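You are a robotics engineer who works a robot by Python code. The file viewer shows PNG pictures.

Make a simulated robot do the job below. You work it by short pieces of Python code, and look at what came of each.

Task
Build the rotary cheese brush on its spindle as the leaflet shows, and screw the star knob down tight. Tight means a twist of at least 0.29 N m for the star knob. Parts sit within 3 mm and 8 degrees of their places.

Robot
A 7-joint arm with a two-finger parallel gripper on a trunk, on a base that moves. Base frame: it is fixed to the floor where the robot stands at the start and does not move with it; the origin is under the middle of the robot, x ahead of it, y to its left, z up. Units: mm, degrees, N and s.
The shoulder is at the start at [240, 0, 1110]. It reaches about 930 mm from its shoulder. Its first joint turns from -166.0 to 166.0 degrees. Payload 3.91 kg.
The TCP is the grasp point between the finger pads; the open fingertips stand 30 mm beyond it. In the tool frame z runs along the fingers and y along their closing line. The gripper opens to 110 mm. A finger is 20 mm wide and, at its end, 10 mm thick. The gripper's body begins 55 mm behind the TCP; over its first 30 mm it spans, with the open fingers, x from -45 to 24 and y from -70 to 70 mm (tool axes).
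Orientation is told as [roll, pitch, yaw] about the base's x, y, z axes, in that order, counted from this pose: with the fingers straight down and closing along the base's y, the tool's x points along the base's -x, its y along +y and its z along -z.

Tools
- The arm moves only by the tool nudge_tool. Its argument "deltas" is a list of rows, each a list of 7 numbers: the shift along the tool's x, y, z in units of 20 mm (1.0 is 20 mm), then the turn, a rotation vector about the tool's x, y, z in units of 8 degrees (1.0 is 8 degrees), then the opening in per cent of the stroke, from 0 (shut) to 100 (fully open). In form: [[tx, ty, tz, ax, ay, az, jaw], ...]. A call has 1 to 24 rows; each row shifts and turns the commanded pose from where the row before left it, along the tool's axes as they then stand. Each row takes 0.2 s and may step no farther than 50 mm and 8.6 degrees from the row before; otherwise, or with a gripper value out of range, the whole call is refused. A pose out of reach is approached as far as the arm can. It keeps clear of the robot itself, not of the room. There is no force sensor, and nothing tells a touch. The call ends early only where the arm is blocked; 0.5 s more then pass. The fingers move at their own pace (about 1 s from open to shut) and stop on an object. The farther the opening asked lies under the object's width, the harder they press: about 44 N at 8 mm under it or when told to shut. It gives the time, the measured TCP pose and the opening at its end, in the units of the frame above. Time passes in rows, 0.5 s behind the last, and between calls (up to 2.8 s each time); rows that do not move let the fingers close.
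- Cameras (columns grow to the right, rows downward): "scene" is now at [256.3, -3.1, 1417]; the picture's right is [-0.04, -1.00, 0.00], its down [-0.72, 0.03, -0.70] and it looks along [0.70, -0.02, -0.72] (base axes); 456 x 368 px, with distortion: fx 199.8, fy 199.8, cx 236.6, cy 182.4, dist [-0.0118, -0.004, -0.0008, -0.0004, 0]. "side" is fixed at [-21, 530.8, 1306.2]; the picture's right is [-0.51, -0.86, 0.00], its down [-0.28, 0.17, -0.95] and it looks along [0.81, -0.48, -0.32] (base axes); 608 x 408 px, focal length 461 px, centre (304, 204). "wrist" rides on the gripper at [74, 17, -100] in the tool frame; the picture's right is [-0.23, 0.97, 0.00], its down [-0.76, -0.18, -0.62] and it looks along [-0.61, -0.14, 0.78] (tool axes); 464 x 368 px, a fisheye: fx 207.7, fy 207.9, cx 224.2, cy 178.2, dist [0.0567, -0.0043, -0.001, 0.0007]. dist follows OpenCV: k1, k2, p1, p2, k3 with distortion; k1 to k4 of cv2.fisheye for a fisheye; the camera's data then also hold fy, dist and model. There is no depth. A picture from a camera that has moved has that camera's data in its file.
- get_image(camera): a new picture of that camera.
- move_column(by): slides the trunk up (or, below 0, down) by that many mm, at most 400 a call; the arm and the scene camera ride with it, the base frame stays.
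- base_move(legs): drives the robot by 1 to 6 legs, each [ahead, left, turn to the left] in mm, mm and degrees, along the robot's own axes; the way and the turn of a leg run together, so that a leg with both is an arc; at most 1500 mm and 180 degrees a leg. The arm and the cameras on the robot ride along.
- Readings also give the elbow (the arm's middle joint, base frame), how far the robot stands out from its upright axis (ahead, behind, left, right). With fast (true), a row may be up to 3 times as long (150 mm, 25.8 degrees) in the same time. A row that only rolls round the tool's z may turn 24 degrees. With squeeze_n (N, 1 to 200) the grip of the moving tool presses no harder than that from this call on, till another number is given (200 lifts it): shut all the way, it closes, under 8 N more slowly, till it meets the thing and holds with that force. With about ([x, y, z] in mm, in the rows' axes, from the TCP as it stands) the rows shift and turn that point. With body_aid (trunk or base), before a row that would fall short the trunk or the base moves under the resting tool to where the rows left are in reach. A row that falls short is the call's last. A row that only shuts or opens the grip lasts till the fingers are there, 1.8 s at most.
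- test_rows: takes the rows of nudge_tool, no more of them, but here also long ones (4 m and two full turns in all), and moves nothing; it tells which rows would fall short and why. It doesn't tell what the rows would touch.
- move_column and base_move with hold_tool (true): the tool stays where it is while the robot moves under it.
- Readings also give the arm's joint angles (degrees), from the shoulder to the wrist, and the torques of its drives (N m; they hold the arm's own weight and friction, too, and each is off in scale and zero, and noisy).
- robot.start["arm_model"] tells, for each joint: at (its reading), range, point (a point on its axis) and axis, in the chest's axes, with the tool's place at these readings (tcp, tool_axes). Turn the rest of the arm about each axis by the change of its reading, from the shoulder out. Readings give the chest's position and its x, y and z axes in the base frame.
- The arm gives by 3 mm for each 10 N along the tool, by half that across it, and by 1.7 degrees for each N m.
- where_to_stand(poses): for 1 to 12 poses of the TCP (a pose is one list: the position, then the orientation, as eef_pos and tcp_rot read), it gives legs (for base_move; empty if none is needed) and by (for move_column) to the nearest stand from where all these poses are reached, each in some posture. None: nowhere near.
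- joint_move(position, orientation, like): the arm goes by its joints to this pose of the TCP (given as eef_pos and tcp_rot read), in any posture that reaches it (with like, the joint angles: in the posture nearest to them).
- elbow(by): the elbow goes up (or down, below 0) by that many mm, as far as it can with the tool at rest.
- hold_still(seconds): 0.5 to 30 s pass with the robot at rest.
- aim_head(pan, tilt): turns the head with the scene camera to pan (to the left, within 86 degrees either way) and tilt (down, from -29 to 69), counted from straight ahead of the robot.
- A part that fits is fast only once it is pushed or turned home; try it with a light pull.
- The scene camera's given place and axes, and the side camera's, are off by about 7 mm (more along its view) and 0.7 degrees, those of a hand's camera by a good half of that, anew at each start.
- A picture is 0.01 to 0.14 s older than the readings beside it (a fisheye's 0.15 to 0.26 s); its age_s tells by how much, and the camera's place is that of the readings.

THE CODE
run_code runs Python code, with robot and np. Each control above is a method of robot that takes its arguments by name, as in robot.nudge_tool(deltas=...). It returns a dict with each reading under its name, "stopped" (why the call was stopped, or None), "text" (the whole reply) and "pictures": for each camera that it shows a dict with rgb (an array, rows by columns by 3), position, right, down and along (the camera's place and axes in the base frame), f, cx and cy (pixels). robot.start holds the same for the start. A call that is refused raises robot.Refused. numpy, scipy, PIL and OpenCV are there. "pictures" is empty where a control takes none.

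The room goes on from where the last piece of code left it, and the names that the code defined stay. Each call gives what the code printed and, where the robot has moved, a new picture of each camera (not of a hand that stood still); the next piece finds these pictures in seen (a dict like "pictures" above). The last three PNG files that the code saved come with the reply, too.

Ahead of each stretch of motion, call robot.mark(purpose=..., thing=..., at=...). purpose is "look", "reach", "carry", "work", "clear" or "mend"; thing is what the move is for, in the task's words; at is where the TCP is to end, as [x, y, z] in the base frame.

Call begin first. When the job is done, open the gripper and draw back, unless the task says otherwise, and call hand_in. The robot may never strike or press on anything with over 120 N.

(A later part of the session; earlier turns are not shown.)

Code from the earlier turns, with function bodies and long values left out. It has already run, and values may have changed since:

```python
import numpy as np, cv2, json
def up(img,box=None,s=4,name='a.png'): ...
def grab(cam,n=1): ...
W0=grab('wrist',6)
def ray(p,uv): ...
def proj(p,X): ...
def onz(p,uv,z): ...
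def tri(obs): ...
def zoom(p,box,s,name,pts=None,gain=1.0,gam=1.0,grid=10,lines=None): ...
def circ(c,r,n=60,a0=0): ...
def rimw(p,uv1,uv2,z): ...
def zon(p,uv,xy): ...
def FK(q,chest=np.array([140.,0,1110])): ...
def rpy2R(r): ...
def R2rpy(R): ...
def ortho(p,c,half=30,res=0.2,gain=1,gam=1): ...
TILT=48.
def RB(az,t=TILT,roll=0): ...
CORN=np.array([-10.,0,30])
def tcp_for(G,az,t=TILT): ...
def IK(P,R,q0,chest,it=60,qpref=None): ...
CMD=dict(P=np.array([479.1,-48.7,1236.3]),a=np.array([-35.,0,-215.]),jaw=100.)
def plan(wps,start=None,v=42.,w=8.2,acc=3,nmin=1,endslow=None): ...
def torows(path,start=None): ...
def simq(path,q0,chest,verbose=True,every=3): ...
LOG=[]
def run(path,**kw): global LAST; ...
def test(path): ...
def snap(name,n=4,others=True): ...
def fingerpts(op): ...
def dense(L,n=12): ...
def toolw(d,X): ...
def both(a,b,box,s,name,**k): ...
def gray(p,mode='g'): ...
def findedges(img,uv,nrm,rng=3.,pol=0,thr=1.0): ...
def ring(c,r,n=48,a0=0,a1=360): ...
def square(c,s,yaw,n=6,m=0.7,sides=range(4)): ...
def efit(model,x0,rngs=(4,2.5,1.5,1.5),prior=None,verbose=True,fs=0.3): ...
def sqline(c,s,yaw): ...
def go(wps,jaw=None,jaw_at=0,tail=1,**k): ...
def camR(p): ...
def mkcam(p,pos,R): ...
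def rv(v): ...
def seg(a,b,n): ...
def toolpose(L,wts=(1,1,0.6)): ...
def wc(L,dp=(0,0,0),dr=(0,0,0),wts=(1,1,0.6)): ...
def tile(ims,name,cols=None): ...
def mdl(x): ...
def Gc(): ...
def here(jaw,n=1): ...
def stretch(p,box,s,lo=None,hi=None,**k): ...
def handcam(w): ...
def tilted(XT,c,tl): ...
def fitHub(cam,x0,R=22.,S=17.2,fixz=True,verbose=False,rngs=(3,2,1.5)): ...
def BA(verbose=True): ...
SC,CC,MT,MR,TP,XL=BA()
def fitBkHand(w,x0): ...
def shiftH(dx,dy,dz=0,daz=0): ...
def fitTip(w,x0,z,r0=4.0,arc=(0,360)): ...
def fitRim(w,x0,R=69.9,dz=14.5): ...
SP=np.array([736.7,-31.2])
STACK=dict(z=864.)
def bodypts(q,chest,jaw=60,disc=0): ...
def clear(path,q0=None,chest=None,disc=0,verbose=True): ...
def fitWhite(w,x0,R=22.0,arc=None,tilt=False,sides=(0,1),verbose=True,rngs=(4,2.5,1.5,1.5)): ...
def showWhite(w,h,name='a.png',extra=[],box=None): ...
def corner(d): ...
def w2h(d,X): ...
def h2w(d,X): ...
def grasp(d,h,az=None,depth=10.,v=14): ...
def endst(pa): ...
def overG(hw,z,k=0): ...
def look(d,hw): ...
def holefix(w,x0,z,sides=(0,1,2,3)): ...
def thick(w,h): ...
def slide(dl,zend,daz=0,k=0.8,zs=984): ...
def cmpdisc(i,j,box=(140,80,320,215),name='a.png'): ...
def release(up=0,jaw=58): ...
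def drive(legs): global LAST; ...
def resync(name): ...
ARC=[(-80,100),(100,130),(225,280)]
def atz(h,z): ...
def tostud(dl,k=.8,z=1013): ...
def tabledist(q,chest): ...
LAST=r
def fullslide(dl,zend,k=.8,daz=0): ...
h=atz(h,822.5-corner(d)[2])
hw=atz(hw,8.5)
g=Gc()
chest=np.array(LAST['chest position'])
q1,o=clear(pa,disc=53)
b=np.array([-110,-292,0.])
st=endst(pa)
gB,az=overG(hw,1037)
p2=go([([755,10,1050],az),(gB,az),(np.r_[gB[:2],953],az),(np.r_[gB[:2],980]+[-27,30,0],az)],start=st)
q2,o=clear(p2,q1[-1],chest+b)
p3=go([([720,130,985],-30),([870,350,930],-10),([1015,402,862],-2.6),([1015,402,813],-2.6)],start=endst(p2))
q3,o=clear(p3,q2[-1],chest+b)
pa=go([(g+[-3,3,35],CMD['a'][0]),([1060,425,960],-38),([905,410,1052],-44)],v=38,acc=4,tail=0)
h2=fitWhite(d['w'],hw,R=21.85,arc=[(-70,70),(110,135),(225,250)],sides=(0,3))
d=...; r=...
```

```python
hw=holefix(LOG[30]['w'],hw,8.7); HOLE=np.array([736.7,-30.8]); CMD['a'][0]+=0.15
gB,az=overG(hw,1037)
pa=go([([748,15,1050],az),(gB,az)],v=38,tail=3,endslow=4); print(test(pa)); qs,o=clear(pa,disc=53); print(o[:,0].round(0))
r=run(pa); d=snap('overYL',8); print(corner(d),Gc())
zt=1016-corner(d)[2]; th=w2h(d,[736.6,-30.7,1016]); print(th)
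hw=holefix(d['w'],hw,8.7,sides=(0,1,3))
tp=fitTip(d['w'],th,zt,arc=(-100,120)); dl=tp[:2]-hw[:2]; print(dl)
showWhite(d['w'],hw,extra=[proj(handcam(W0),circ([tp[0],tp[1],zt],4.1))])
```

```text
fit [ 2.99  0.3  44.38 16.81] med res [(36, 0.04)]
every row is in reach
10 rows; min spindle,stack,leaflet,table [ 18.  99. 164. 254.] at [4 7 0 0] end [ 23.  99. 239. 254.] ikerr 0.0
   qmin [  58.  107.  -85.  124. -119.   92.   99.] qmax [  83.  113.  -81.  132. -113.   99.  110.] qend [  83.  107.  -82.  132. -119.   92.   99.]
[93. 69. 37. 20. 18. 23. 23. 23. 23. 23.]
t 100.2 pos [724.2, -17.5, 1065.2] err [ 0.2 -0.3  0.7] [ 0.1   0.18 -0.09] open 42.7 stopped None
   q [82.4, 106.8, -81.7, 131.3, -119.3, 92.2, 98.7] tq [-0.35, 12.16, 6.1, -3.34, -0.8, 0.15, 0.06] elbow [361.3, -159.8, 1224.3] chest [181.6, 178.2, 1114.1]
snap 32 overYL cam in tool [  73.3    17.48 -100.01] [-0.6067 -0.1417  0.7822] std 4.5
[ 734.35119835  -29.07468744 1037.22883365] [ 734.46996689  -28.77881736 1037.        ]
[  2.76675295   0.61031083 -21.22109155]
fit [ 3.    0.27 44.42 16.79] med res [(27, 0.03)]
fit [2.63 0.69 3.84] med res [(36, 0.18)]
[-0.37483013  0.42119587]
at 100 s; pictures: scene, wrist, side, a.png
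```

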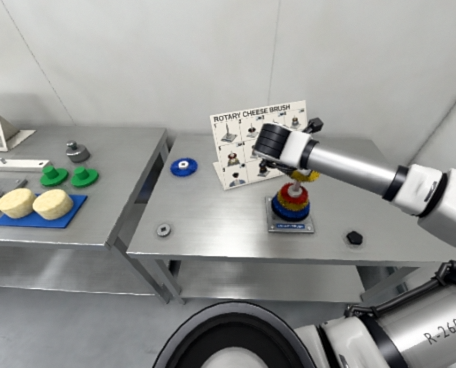

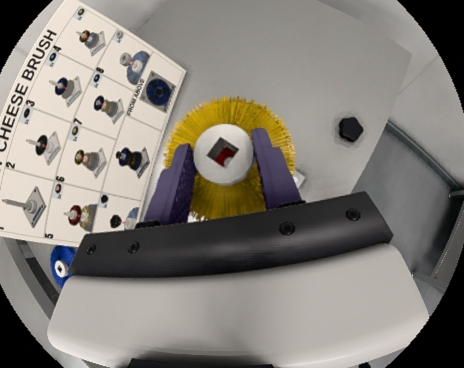

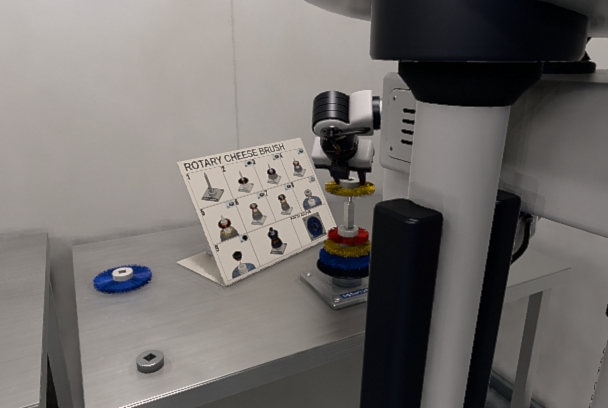

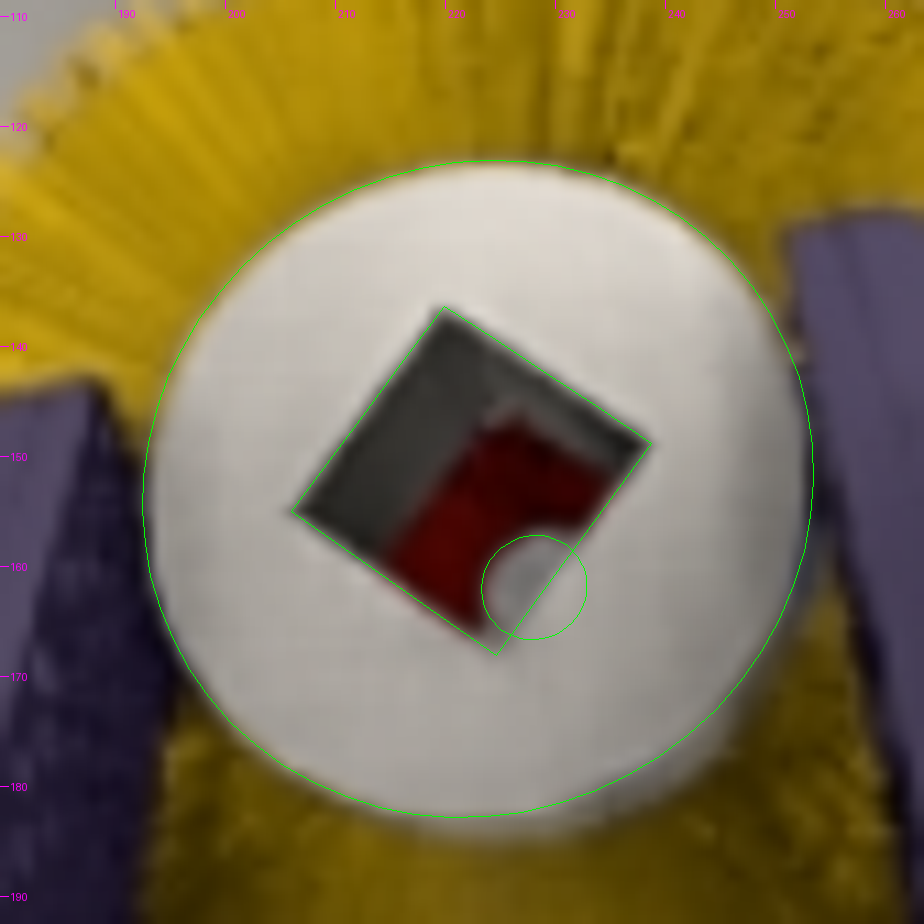

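```python
r=run(tostud(dl,k=.5)); d=snap('studYL',8); zt=1016-corner(d)[2]; print(corner(d))
hw=holefix(d['w'],hw,8.7); tp=fitTip(d['w'],hw,zt); dl=tp[:2]-hw[:2]; print('delta',dl)
showWhite(d['w'],hw,extra=[proj(handcam(W0),circ([tp[0],tp[1],zt],tp[2]))])
if np.linalg.norm(dl)<2 and abs(tp[2]-4.1)<.5:
    pa=slide(dl,952.3,k=.7); print(test(pa))
    r=run(pa); d=snap('lowYL',6); print(corner(d))
    cmpdisc(33,34,name='b.png')
```

```text
t 101.9 pos [723.3, -17.7, 1039.0] err [-0.8 -0.8 -1.5] [ 0.1   0.18 -0.09] open 42.7 stopped None
   q [81.8, 105.3, -85.1, 132.3, -122.6, 91.7, 100.6] tq [-0.39, 12.26, 6.1, -3.28, -0.81, 0.17, -0.01] elbow [369.5, -159.2, 1213.5] chest [181.6, 178.2, 1114.1]
snap 33 studYL cam in tool [  75.1    15.73 -102.05] [-0.6059 -0.143   0.7826] std 2.9
[ 734.14911902  -28.61371844 1012.59010635]
fit [ 2.96  0.25 44.53 16.84] med res [(36, 0.04)]
fit [ 3.28 -0.3   4.  ] med res [(36, 0.11)]
delta [ 0.31888316 -0.54417637]
every row is in reach
t 104.8 pos [725.1, -17.6, 980.4] err [ 1.2 -0.3  0.6] [ 0.1   0.18 -0.09] open 42.7 stopped None
   q [80.2, 101.2, -94.1, 133.3, -131.4, 90.4, 104.7] tq [-0.19, 12.25, 6.11, -1.63, -0.8, 0.15, -0.02] elbow [378.5, -165.4, 1181.2] chest [181.6, 178.2, 1114.1]
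snap 34 lowYL cam in tool [  73.07   17.37 -100.56] [-0.6077 -0.1414  0.7815] std 5.7
[734.87252741 -28.97043596 952.51553142]
at 105 s; pictures: scene, wrist, side, a.png, b.png
```

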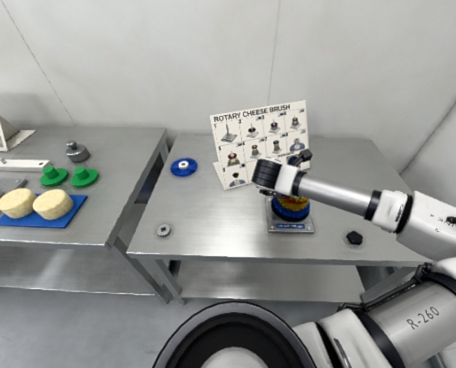

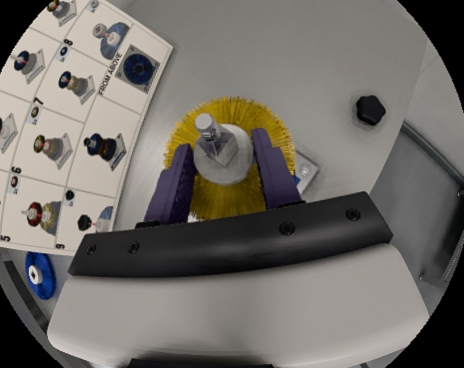

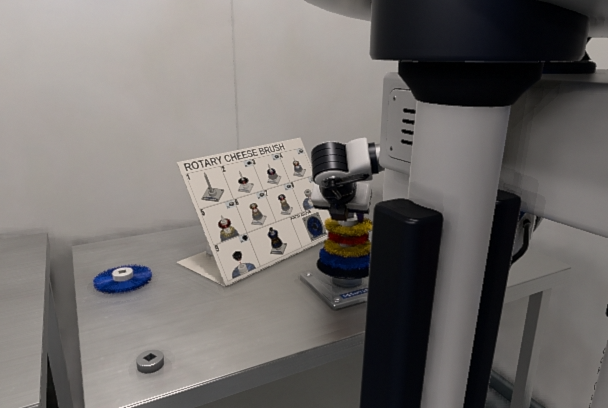

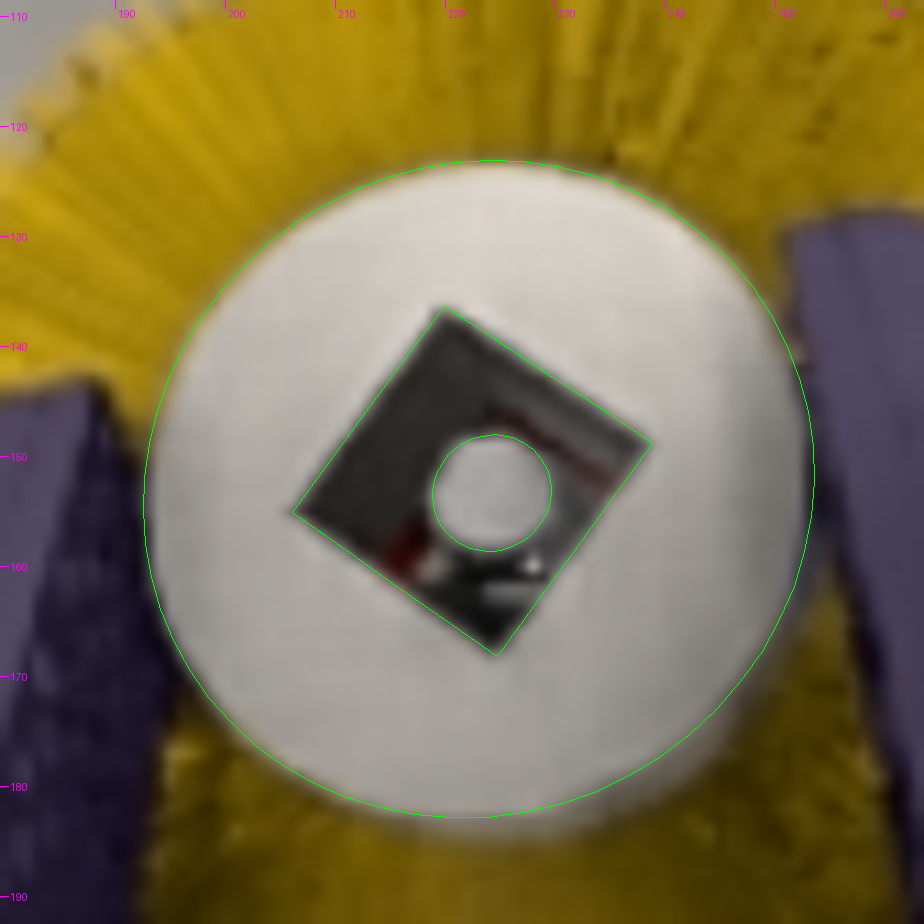

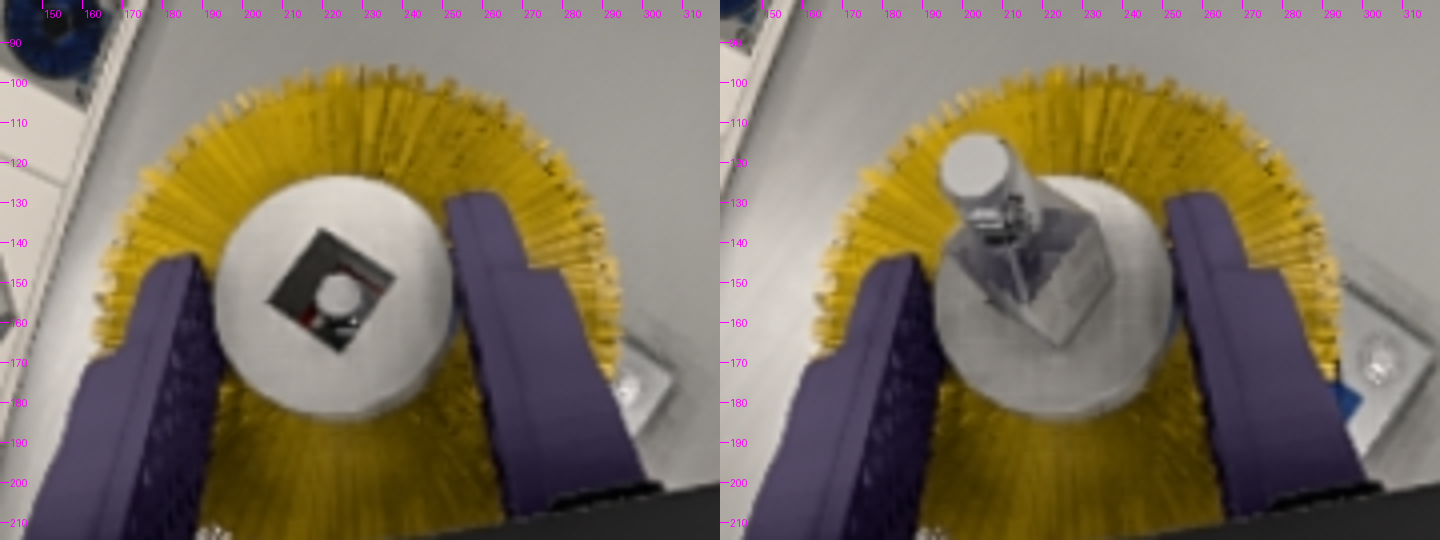

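```python
STACK['z']=961
g,az=shiftH(0,0,-1.5); r=run(go([(g,az)],v=2,acc=1,tail=1))
robot.mark(purpose='clear',thing='second yellow brush disc',at=[696,14,1005])
release(0)
g,az=shiftH(-40,0,26)
pa=go([(g,az),([735,140,985],-32),([880,360,930],-10),([1015,402,862],-2.6)],v=44,tail=3); print(test(pa)); qs,o=clear(pa); print(o[:,:3].T.round(0))
robot.mark(purpose='reach',thing='second blue brush disc',at=[999,403,840])
if o[:,2].min()>60 and o[:,0].min()>12 and test(pa)=='every row is in reach':
    r=run(pa); d=snap('preBF',8)
    h=fitWhite(d['w'],[*w2h(d,[1015,402,822.5]),0],R=21.85,arc=ARC); print(h2w(d,h[:3])); showWhite(d['w'],h)
    zoom(d['s'],(310,185,390,295),8,'b.png',gain=1.6,lines=[proj(SC,circ([*SP,z],22)) for z in (961,)])
```

```text
t 105.3 pos [724.9, -17.5, 980.1] err [ 1.  -0.2  1.8] [-0.15 -0.13  0.08] open 42.7 stopped None
   q [80.1, 101.2, -94.3, 133.3, -131.8, 90.4, 104.9] tq [-0.5, 11.08, 4.67, -0.75, -0.1, 0.09, 0.03] elbow [378.3, -161.9, 1179.9] chest [181.3, 178.4, 1114.3]
t 106.2 pos [724.6, -17.4, 979.9] err [ 0.7 -0.1  1.6] [-0.22 -0.2  -0.02] open 63.9 stopped None
   q [80.1, 101.2, -94.4, 133.5, -132.1, 90.6, 105.1] tq [-0.05, 10.74, 4.21, -0.38, -0.06, 0.03, 0.08] elbow [378.3, -161.9, 1179.9] chest [181.3, 178.3, 1114.1]
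every row is in reach
19 rows; min spindle,stack,leaflet,table [ 17.  13.  95. 118.] at [ 0  0 13 15] end [135. 136.  96. 118.] ikerr 0.0
   qmin [  14.   90. -103.   74. -136.   61.   81.] qmax [  80.  104.  -88.  140. -125.   99.  110.] qend [  14.   90. -103.   74. -135.   61.   81.]
[[ 17.  31.  46.  73. 109. 148. 188. 179. 164. 149. 140. 133. 129. 129. 133. 135. 135. 135. 135.]
 [ 13.  29.  35.  44.  68. 101. 137. 174. 193. 181. 170. 159. 148. 140. 137. 136. 136. 136. 136.]
 [222. 239. 229. 213. 194. 174. 158. 148. 136. 116. 104.  99. 108.  95.  95.  96.  96.  96.  96.]]
t 110.1 pos [999.7, 402.0, 889.0] err [ 0.3 -0.7 -0.5] [-0.18  0.41  0.28] open 63.9 stopped None
   q [14.4, 89.1, -103.0, 74.1, -135.7, 60.9, 80.3] tq [0.04, 19.84, 6.3, -0.52, -0.72, -0.09, 0.07] elbow [641.8, 123.7, 1102.7] chest [183.2, 178.6, 1117.7]
snap 35 preBF cam in tool [ 72.59  16.43 -99.42] [-0.6048 -0.1424  0.7836] std 4.0
fit [ -0.31  -0.76 -36.56  -0.97  16.84] med res [(30, 0.08), (5, 0.03), (9, 0.09), (18, 0.1)]
[1014.61418136  400.85649435  824.38438064]
at 110 s; pictures: scene, wrist, side, a.png, b.png
```

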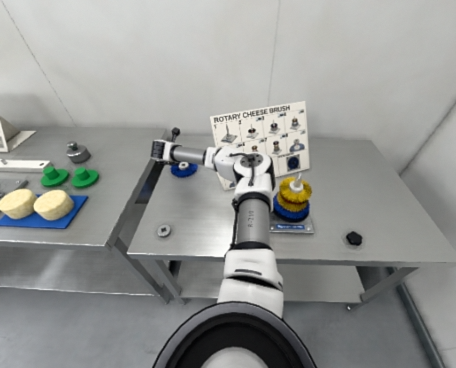

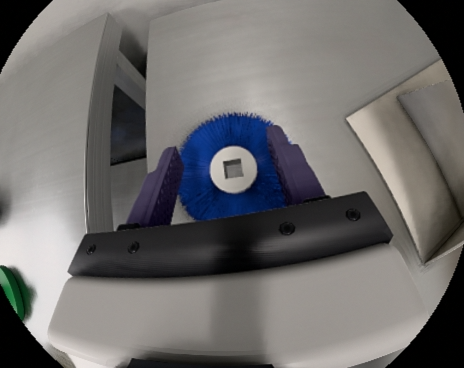

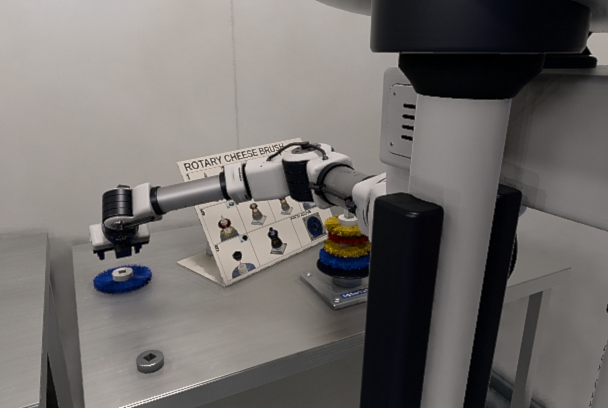

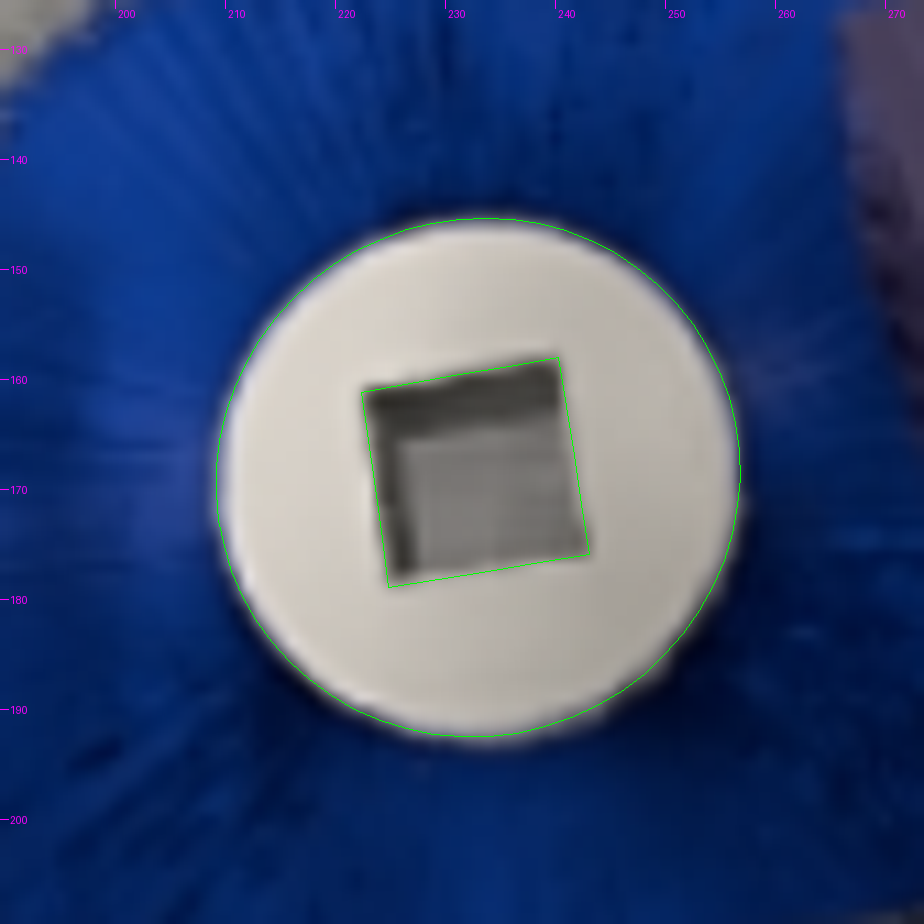

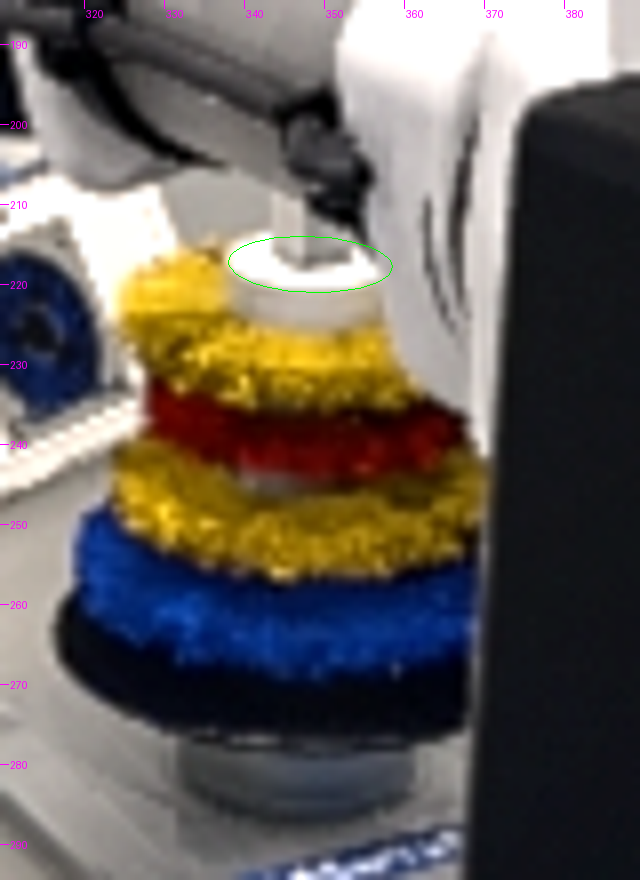

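```python
h=atz(h,823-corner(d)[2])
pa=grasp(d,h); print(test(pa)); clear(pa)
r=run(pa); d=snap('gripBF',8)
hw=fitWhite(d['w'],[0,0,9,0],R=21.85,arc=[(-70,70),(110,135),(225,250)]); print(corner(d)); showWhite(d['w'],hw)
hw=holefix(d['w'],hw,8.8); g=Gc(); HOLE=np.array([736.7,-31.0]); gB,az=overG(hw,1037)
pa=go([(g+[-3,2,35],CMD['a'][0]),([880,375,955],-4),([775,170,1035],-4),([742,20,1050],az),(gB,az)],v=42,tail=3,endslow=4); print(test(pa)); qs,o=clear(pa,disc=64); print(o[:,[0,2]].T.round(0))
```

```text
hub [1014.9  401.   823. ] off [ 0.1 -0.3 -1.1] target [1014.9  401.1  813.4] -3.571650273077177
every row is in reach
8 rows; min spindle,stack,leaflet,table [131. 120.  97.  69.] at [4 4 0 5] end [131. 120. 103.  69.] ikerr 0.0
   qmin [  13.   85. -105.   71. -140.   59.   81.] qmax [  14.   89. -103.   74. -137.   61.   84.] qend [  13.   85. -105.   71. -140.   59.   84.]
t 112.6 pos [997.9, 400.7, 841.5] err [-1.4 -1.4  0.6] [-0.19  0.11  0.15] open 42.8 stopped None
   q [13.0, 84.9, -105.1, 71.3, -140.1, 59.4, 83.5] tq [-0.34, 17.92, 5.28, -0.13, -0.32, 0.0, 0.07] elbow [639.6, 129.9, 1078.3] chest [183.0, 178.6, 1117.8]
snap 36 gripBF cam in tool [ 73.75  16.4  -99.37] [-0.6075 -0.1396  0.7819] std 3.7
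fit [ 0.54  0.13  9.21 -0.56 16.88] med res [(23, 0.05), (4, 0.09), (2, 0.59), (18, 0.1)]
[1013.96839397  400.16734285  813.52694942]
fit [ 0.74  0.18 -0.4  16.85] med res [(31, 0.07)]
every row is in reach
22 rows; min spindle,stack,leaflet,table [20. 75. 87. 83.] at [15 18  7  0] end [ 23.  75. 229. 258.] ikerr 0.0
   qmin [  13.   86. -104.   72. -139.   57.   42.] qmax [ 102.  104.  -76.  138. -108.   82.   93.] qend [ 102.   96.  -78.  132. -108.   57.   42.]
[[131. 133. 130. 130. 134. 141. 154. 170. 188. 202. 184. 145. 106.  68.  34.  20.  22.  26.  23.  23.  23.  23.]
 [103.  99.  95. 104.  93.  91.  90.  87.  89.  99. 114. 135. 157. 178. 197. 214. 224. 227. 229. 229. 229. 229.]]
at 113 s; pictures: scene, wrist, side, a.png
```

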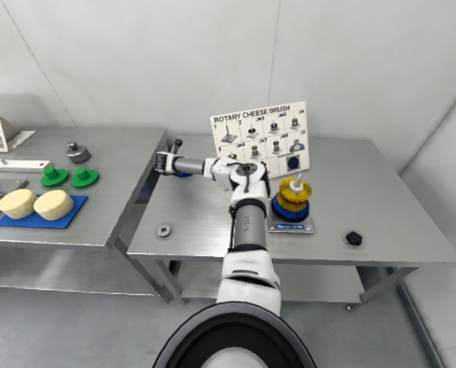

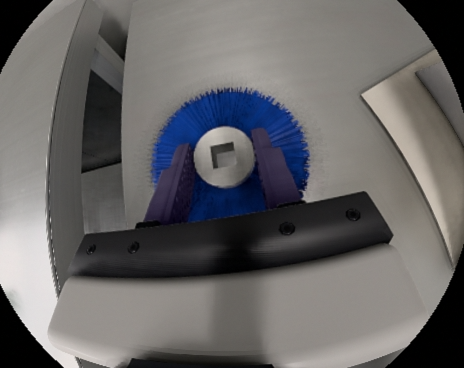

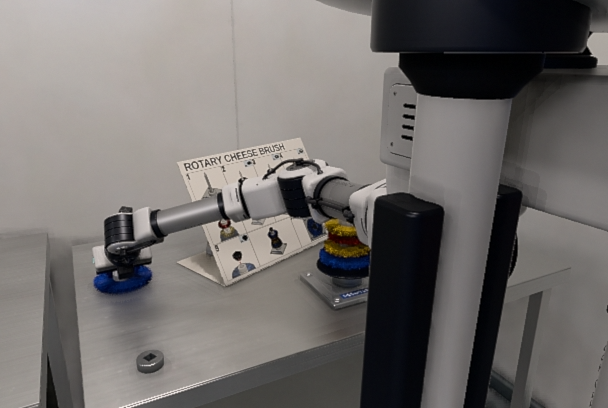

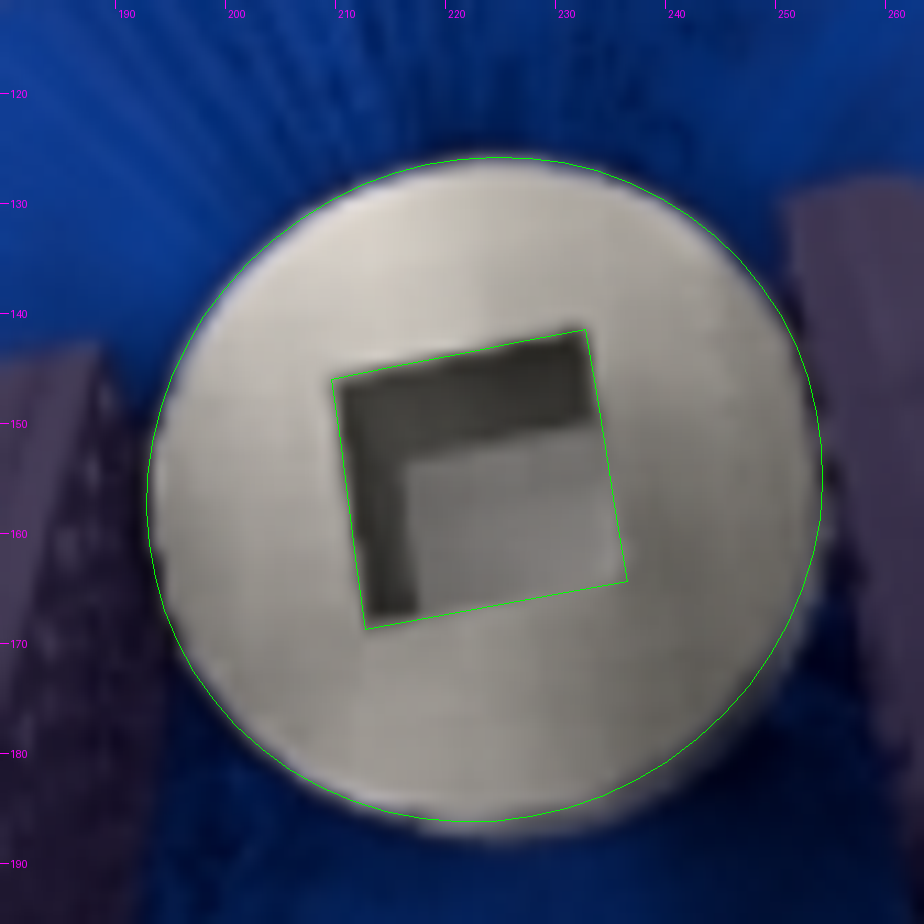

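```python
robot.mark(purpose='carry',thing='second blue brush disc',at=[721,-30,1004])
r=run(pa); d=snap('overBF',8); print(corner(d),Gc())
zt=1016-corner(d)[2]; th=w2h(d,[736.6,-30.9,1016]); print(th)
hw=holefix(d['w'],hw,8.8,sides=(0,1,3))
tp=fitTip(d['w'],th,zt,arc=(-100,120)); dl=tp[:2]-hw[:2]; print(dl)
showWhite(d['w'],hw,extra=[proj(handcam(W0),circ([tp[0],tp[1],zt],4.1))])
```

```text
t 117.1 pos [719.6, -32.0, 1065.9] err [-0.8 -1.7  1.4] [-0.21 -0.09 -0.12] open 42.8 stopped None
   q [101.2, 94.0, -75.3, 131.3, -106.9, 59.7, 41.0] tq [-0.62, 11.41, 6.5, -1.98, -0.52, -0.5, 0.08] elbow [248.0, -179.6, 1141.4] chest [183.7, 178.1, 1108.6]
snap 37 overBF cam in tool [ 73.13  16.37 -98.55] [-0.6081 -0.1422  0.781 ] std 5.9
[ 735.61109424  -32.30495407 1037.37850593] [ 735.94995016  -31.14134843 1037.        ]
[  0.89119661   1.5187122  -21.37502346]
fit [ 0.74  0.17 -0.2  16.82] med res [(27, 0.08)]
fit [1.48 2.04 3.65] med res [(36, 0.08)]
[0.7434792  1.86666789]
at 117 s; pictures: scene, wrist, side, a.png
```

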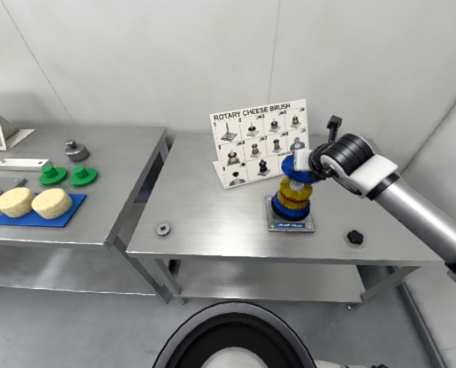

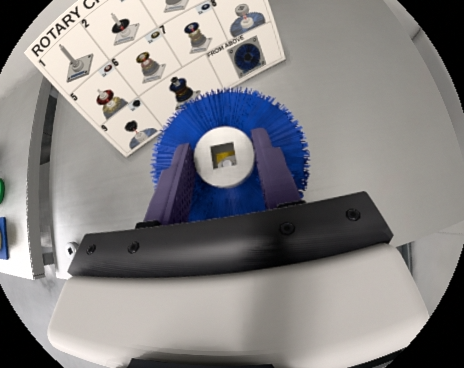

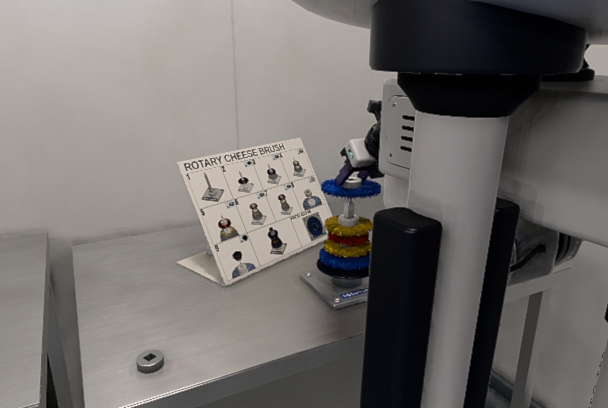

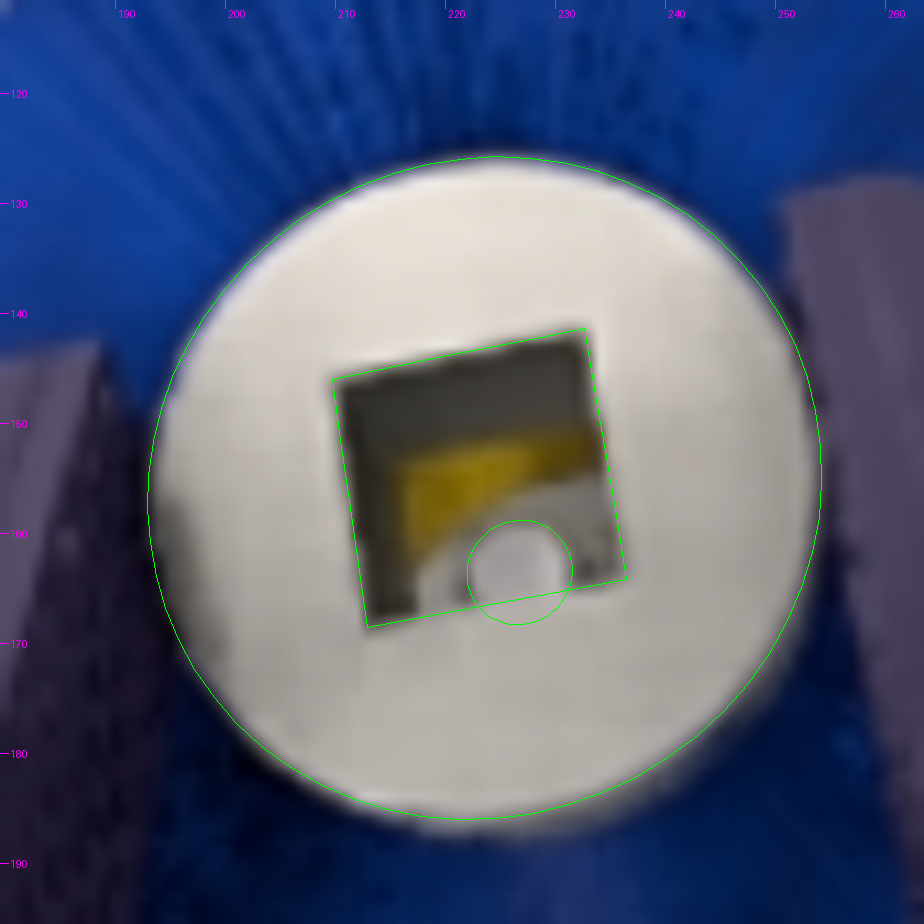

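```python
r=run(tostud(dl,k=.7)); d=snap('studBF',8); zt=1016-corner(d)[2]; print(corner(d))
hw=holefix(d['w'],hw,8.8); tp=fitTip(d['w'],hw,zt); dl=tp[:2]-hw[:2]; print('delta',dl)
showWhite(d['w'],hw,extra=[proj(handcam(W0),circ([tp[0],tp[1],zt],tp[2]))])
if np.linalg.norm(dl)<2 and abs(tp[2]-4.1)<.5:
    pa=slide(dl,975.3,k=.7); print(test(pa))
    r=run(pa); d=snap('lowBF',6); print(corner(d))
    cmpdisc(38,39,name='b.png')
    zoom(d['s'],(310,175,390,295),8,'c.png',gain=1.6)
```

```text
t 118.8 pos [719.9, -28.9, 1041.2] err [-1.1  0.1  0.7] [-0.21 -0.09 -0.12] open 42.8 stopped None
   q [101.0, 92.1, -78.7, 132.5, -111.4, 58.8, 42.5] tq [-0.4, 11.66, 6.5, -1.8, -0.45, -0.5, 0.0] elbow [246.5, -180.3, 1126.8] chest [183.7, 178.1, 1108.6]
snap 38 studBF cam in tool [ 72.98  17.4  -99.01] [-0.6091 -0.1412  0.7805] std 3.9
[ 735.75672111  -30.02824855 1012.90564355]
fit [ 0.73  0.16 -0.31 16.81] med res [(36, 0.06)]
fit [ 0.85 -1.34  4.08] med res [(36, 0.13)]
delta [ 0.12226152 -1.50072552]
every row is in reach
t 121.3 pos [721.5, -31.7, 1005.1] err [ 0.5 -1.7  2.3] [-0.26  0.11 -0.29] open 42.8 stopped None
   q [101.3, 88.9, -83.6, 133.1, -117.2, 57.5, 43.0] tq [-0.74, 11.59, 5.81, -0.79, -0.35, -0.38, 0.02] elbow [247.3, -180.8, 1105.0] chest [183.4, 178.2, 1108.8]
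snap 39 lowBF cam in tool [  72.75   15.03 -101.81] [-0.6074 -0.1425  0.7816] std 5.2
[736.20674851 -31.46556562 977.07807614]
at 121 s; pictures: scene, wrist, side, a.png, b.png, c.png
```

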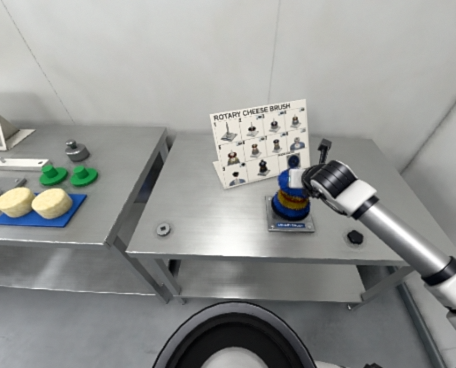

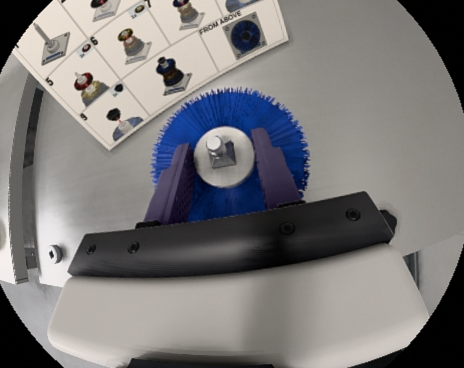

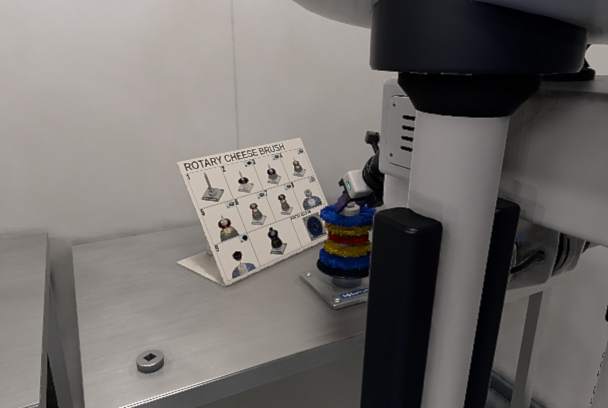

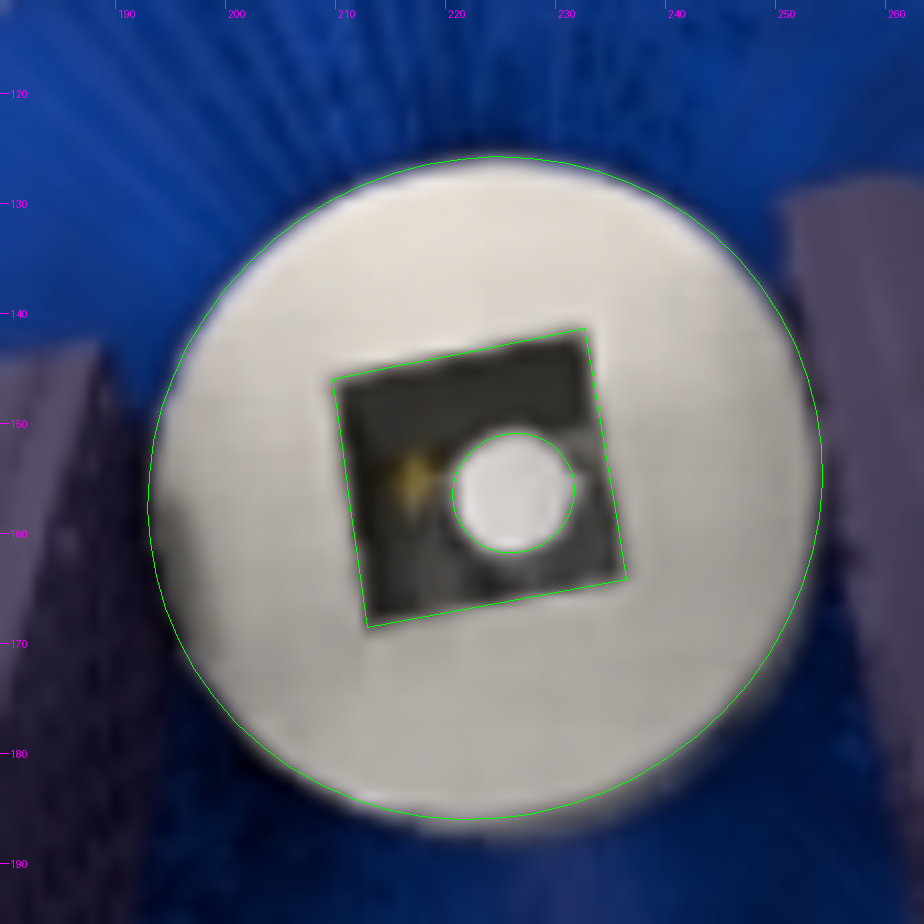

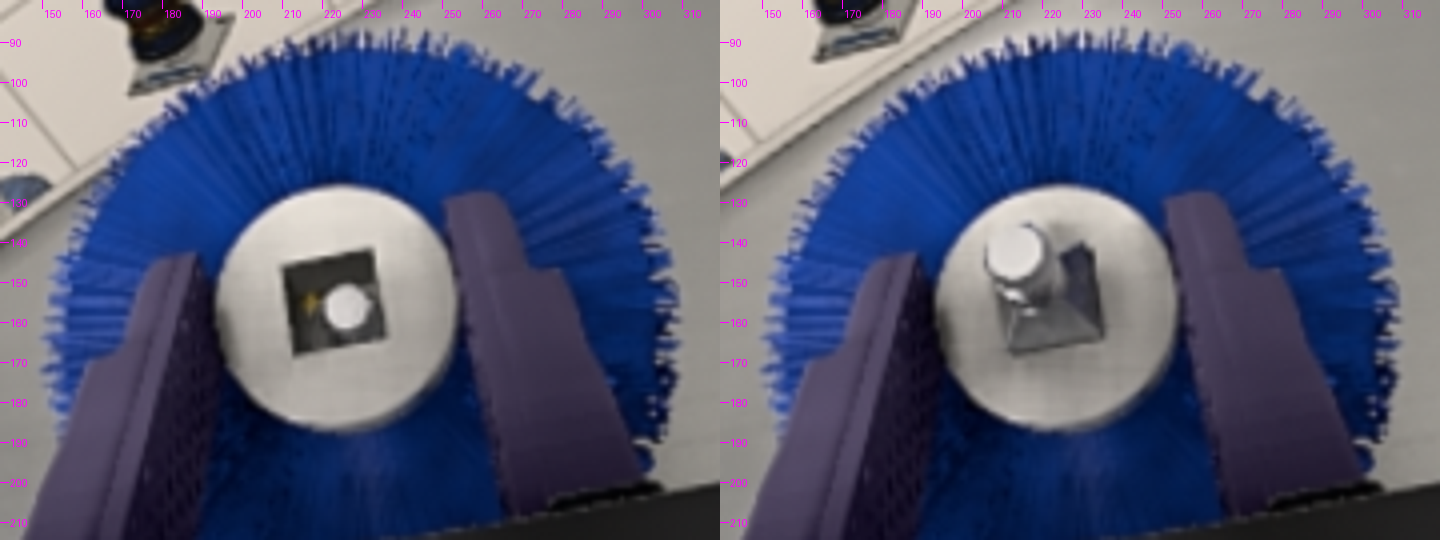

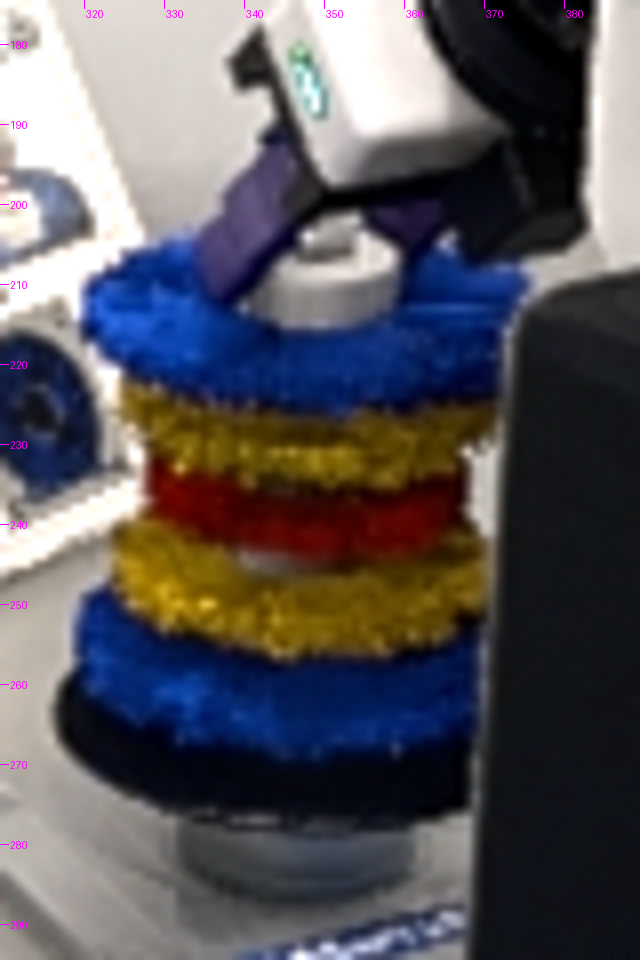

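```python
STACK['z']=985
for i in (37,38,39):
    try: fw=fitHub(wc(LOG[i]),[*XL['wa'],20],verbose=True)
    except Exception as e: print(e)
fw=fitHub(SC,[*XL['wa'],20],verbose=True); fitHub(wc(LOG[21]),[*XL['wa'],20],verbose=True)
_RB=RB
def RB(az,t=None,roll=0): return _RB(az,TILT if t is None else t,roll)
def tcp_for(G,az,t=None): return np.array(G,float)-RB(az,t)@CORN
g,az=shiftH(-30,4,32); st=dict(CMD); st['jaw']=58
W=[(tcp_for(g,az,46),(az,46,0)),(tcp_for([700,110,1020],4,36),(4,36,0)),(tcp_for([680,340,925],16,30),(16,30,0)),(tcp_for([675.4,418.2,855],fw[2],30),(fw[2],30,0))]
pa=go(W,start=st,v=42,tail=3); print(test(pa)); qs,o=clear(pa); print(o[:,:2].T.round(0)); print([FK(q,np.array(LAST['chest position']))[2][3].round(0).tolist() for q in qs[::2]])
```

```text
fit [676.28 419.35  27.36  15.44] med res [(20, 0.1)]
fit [674.89 418.68  27.54  15.43] med res [(20, 0.11)]
fit [675.71 417.85  26.23  15.47] med res [(20, 0.07)]
fit [674.9  418.29  24.56  15.91] med res [(20, 0.09)]
fit [674.55 418.42  32.54  15.65] med res [(20, 0.13)]
every row is in reach
18 rows; min spindle,stack,leaflet,table [ 14.  15. 220. 138.] at [ 2  0 10 14] end [137. 144. 243. 138.] ikerr 0.0
   qmin [  31.   90. -102.  132. -122.   58.   42.] qmax [105. 107. -73. 141. -98.  72.  86.] qend [  31.  100. -102.  132. -122.   70.   86.]
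[[ 18.  23.  14.  37.  74. 114. 153. 183. 212. 223. 206. 183. 158. 143. 137. 137. 137. 137.]
 [ 15.  35.  45.  48.  55.  77. 106. 139. 170. 194. 204. 188. 166. 152. 144. 144. 144. 144.]]
[[238.0, -181.0, 1111.0], [252.0, -179.0, 1153.0], [319.0, -173.0, 1187.0], [393.0, -151.0, 1211.0], [469.0, -112.0, 1219.0], [538.0, -58.0, 1210.0], [590.0, -0.0, 1182.0], [607.0, 26.0, 1162.0], [607.0, 26.0, 1162.0]]
at 121 s; pictures: scene, wrist, side
```

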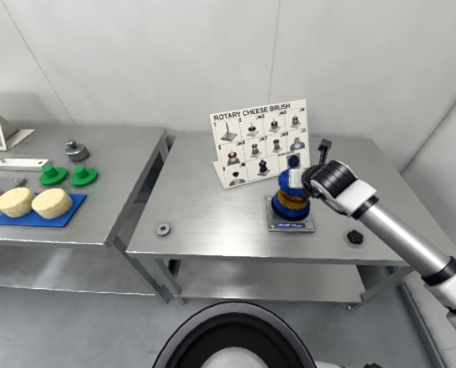

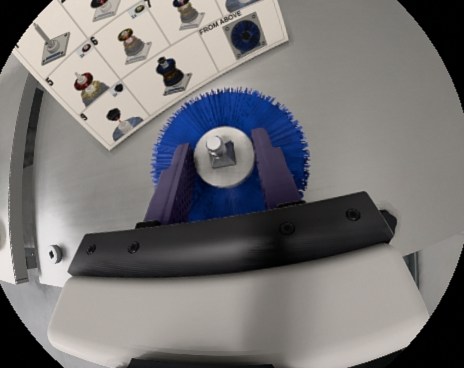

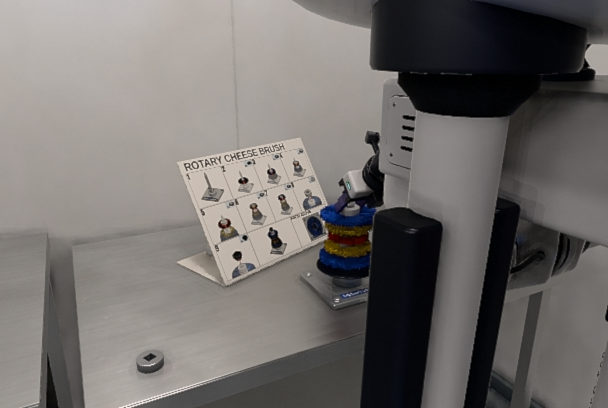

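```python
robot.mark(purpose='clear',thing='second blue brush disc',at=[690,-26,1050])
release(0)
g,az=shiftH(-32,2,48)
W=[(tcp_for(g,az,46),(az,46,0)),(tcp_for([698,120,1025],5,36),(5,36,0)),(tcp_for([680,345,925],20,30),(20,30,0)),(tcp_for([675.4,418.4,855],27,30),(27,30,0))]
pa=go(W,v=42,tail=3); print(test(pa)); qs,o=clear(pa); print(o[:,:2].T.round(0))
robot.mark(purpose='reach',thing='washer',at=[670,415,835])
r=run(pa); TILT=30.; d=snap('preWa',8)
print(corner(d),w2h(d,XL['wa']))
zoom(d['w'],(170,100,290,220),9,'a.png')
```

```text
t 122.1 pos [723.2, -31.3, 1004.0] err [ 2.2 -1.3  1.2] [-0.13  0.01  0.06] open 63.5 stopped None
   q [101.4, 87.9, -85.1, 133.2, -119.0, 56.9, 43.3] tq [-0.15, 11.63, 5.4, 0.09, -0.18, -0.2, -0.06] elbow [245.1, -182.9, 1107.9] chest [183.4, 178.0, 1118.5]
every row is in reach
19 rows; min spindle,stack,leaflet,table [ 17.  16. 220. 138.] at [ 0  0 10 15] end [133. 141. 243. 138.] ikerr 0.0
   qmin [  31.   89. -103.  132. -124.   57.   42.] qmax [104. 106. -74. 141. -99.  71.  83.] qend [  31.   98. -103.  132. -124.   69.   83.]
[[ 17.  22.  22.  28.  57.  93. 131. 168. 193. 220. 220. 203. 180. 155. 140. 133. 133. 133. 133.]
 [ 16.  38.  54.  55.  55.  68.  93. 121. 152. 176. 198. 201. 185. 163. 148. 141. 141. 141. 141.]]
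t 126.0 pos [667.3, 415.5, 886.4] err [-2.5 -0.   0.4] [0.22 0.34 0.2 ] open 63.5 stopped None
   q [31.9, 98.2, -102.8, 132.6, -123.2, 68.4, 82.9] tq [-0.03, 12.57, 6.12, 0.4, -0.43, -0.04, -0.03] elbow [605.4, 16.1, 1156.5] chest [182.3, 177.8, 1114.2]
snap 40 preWa cam in tool [ 73.84  16.59 -99.8 ] [-0.6064 -0.142   0.7825] std 5.9
[673.41695667 418.62278416 855.09678192] [  1.63599279  -1.50249544 -40.42723856]
at 126 s; pictures: scene, wrist, side, a.png
```

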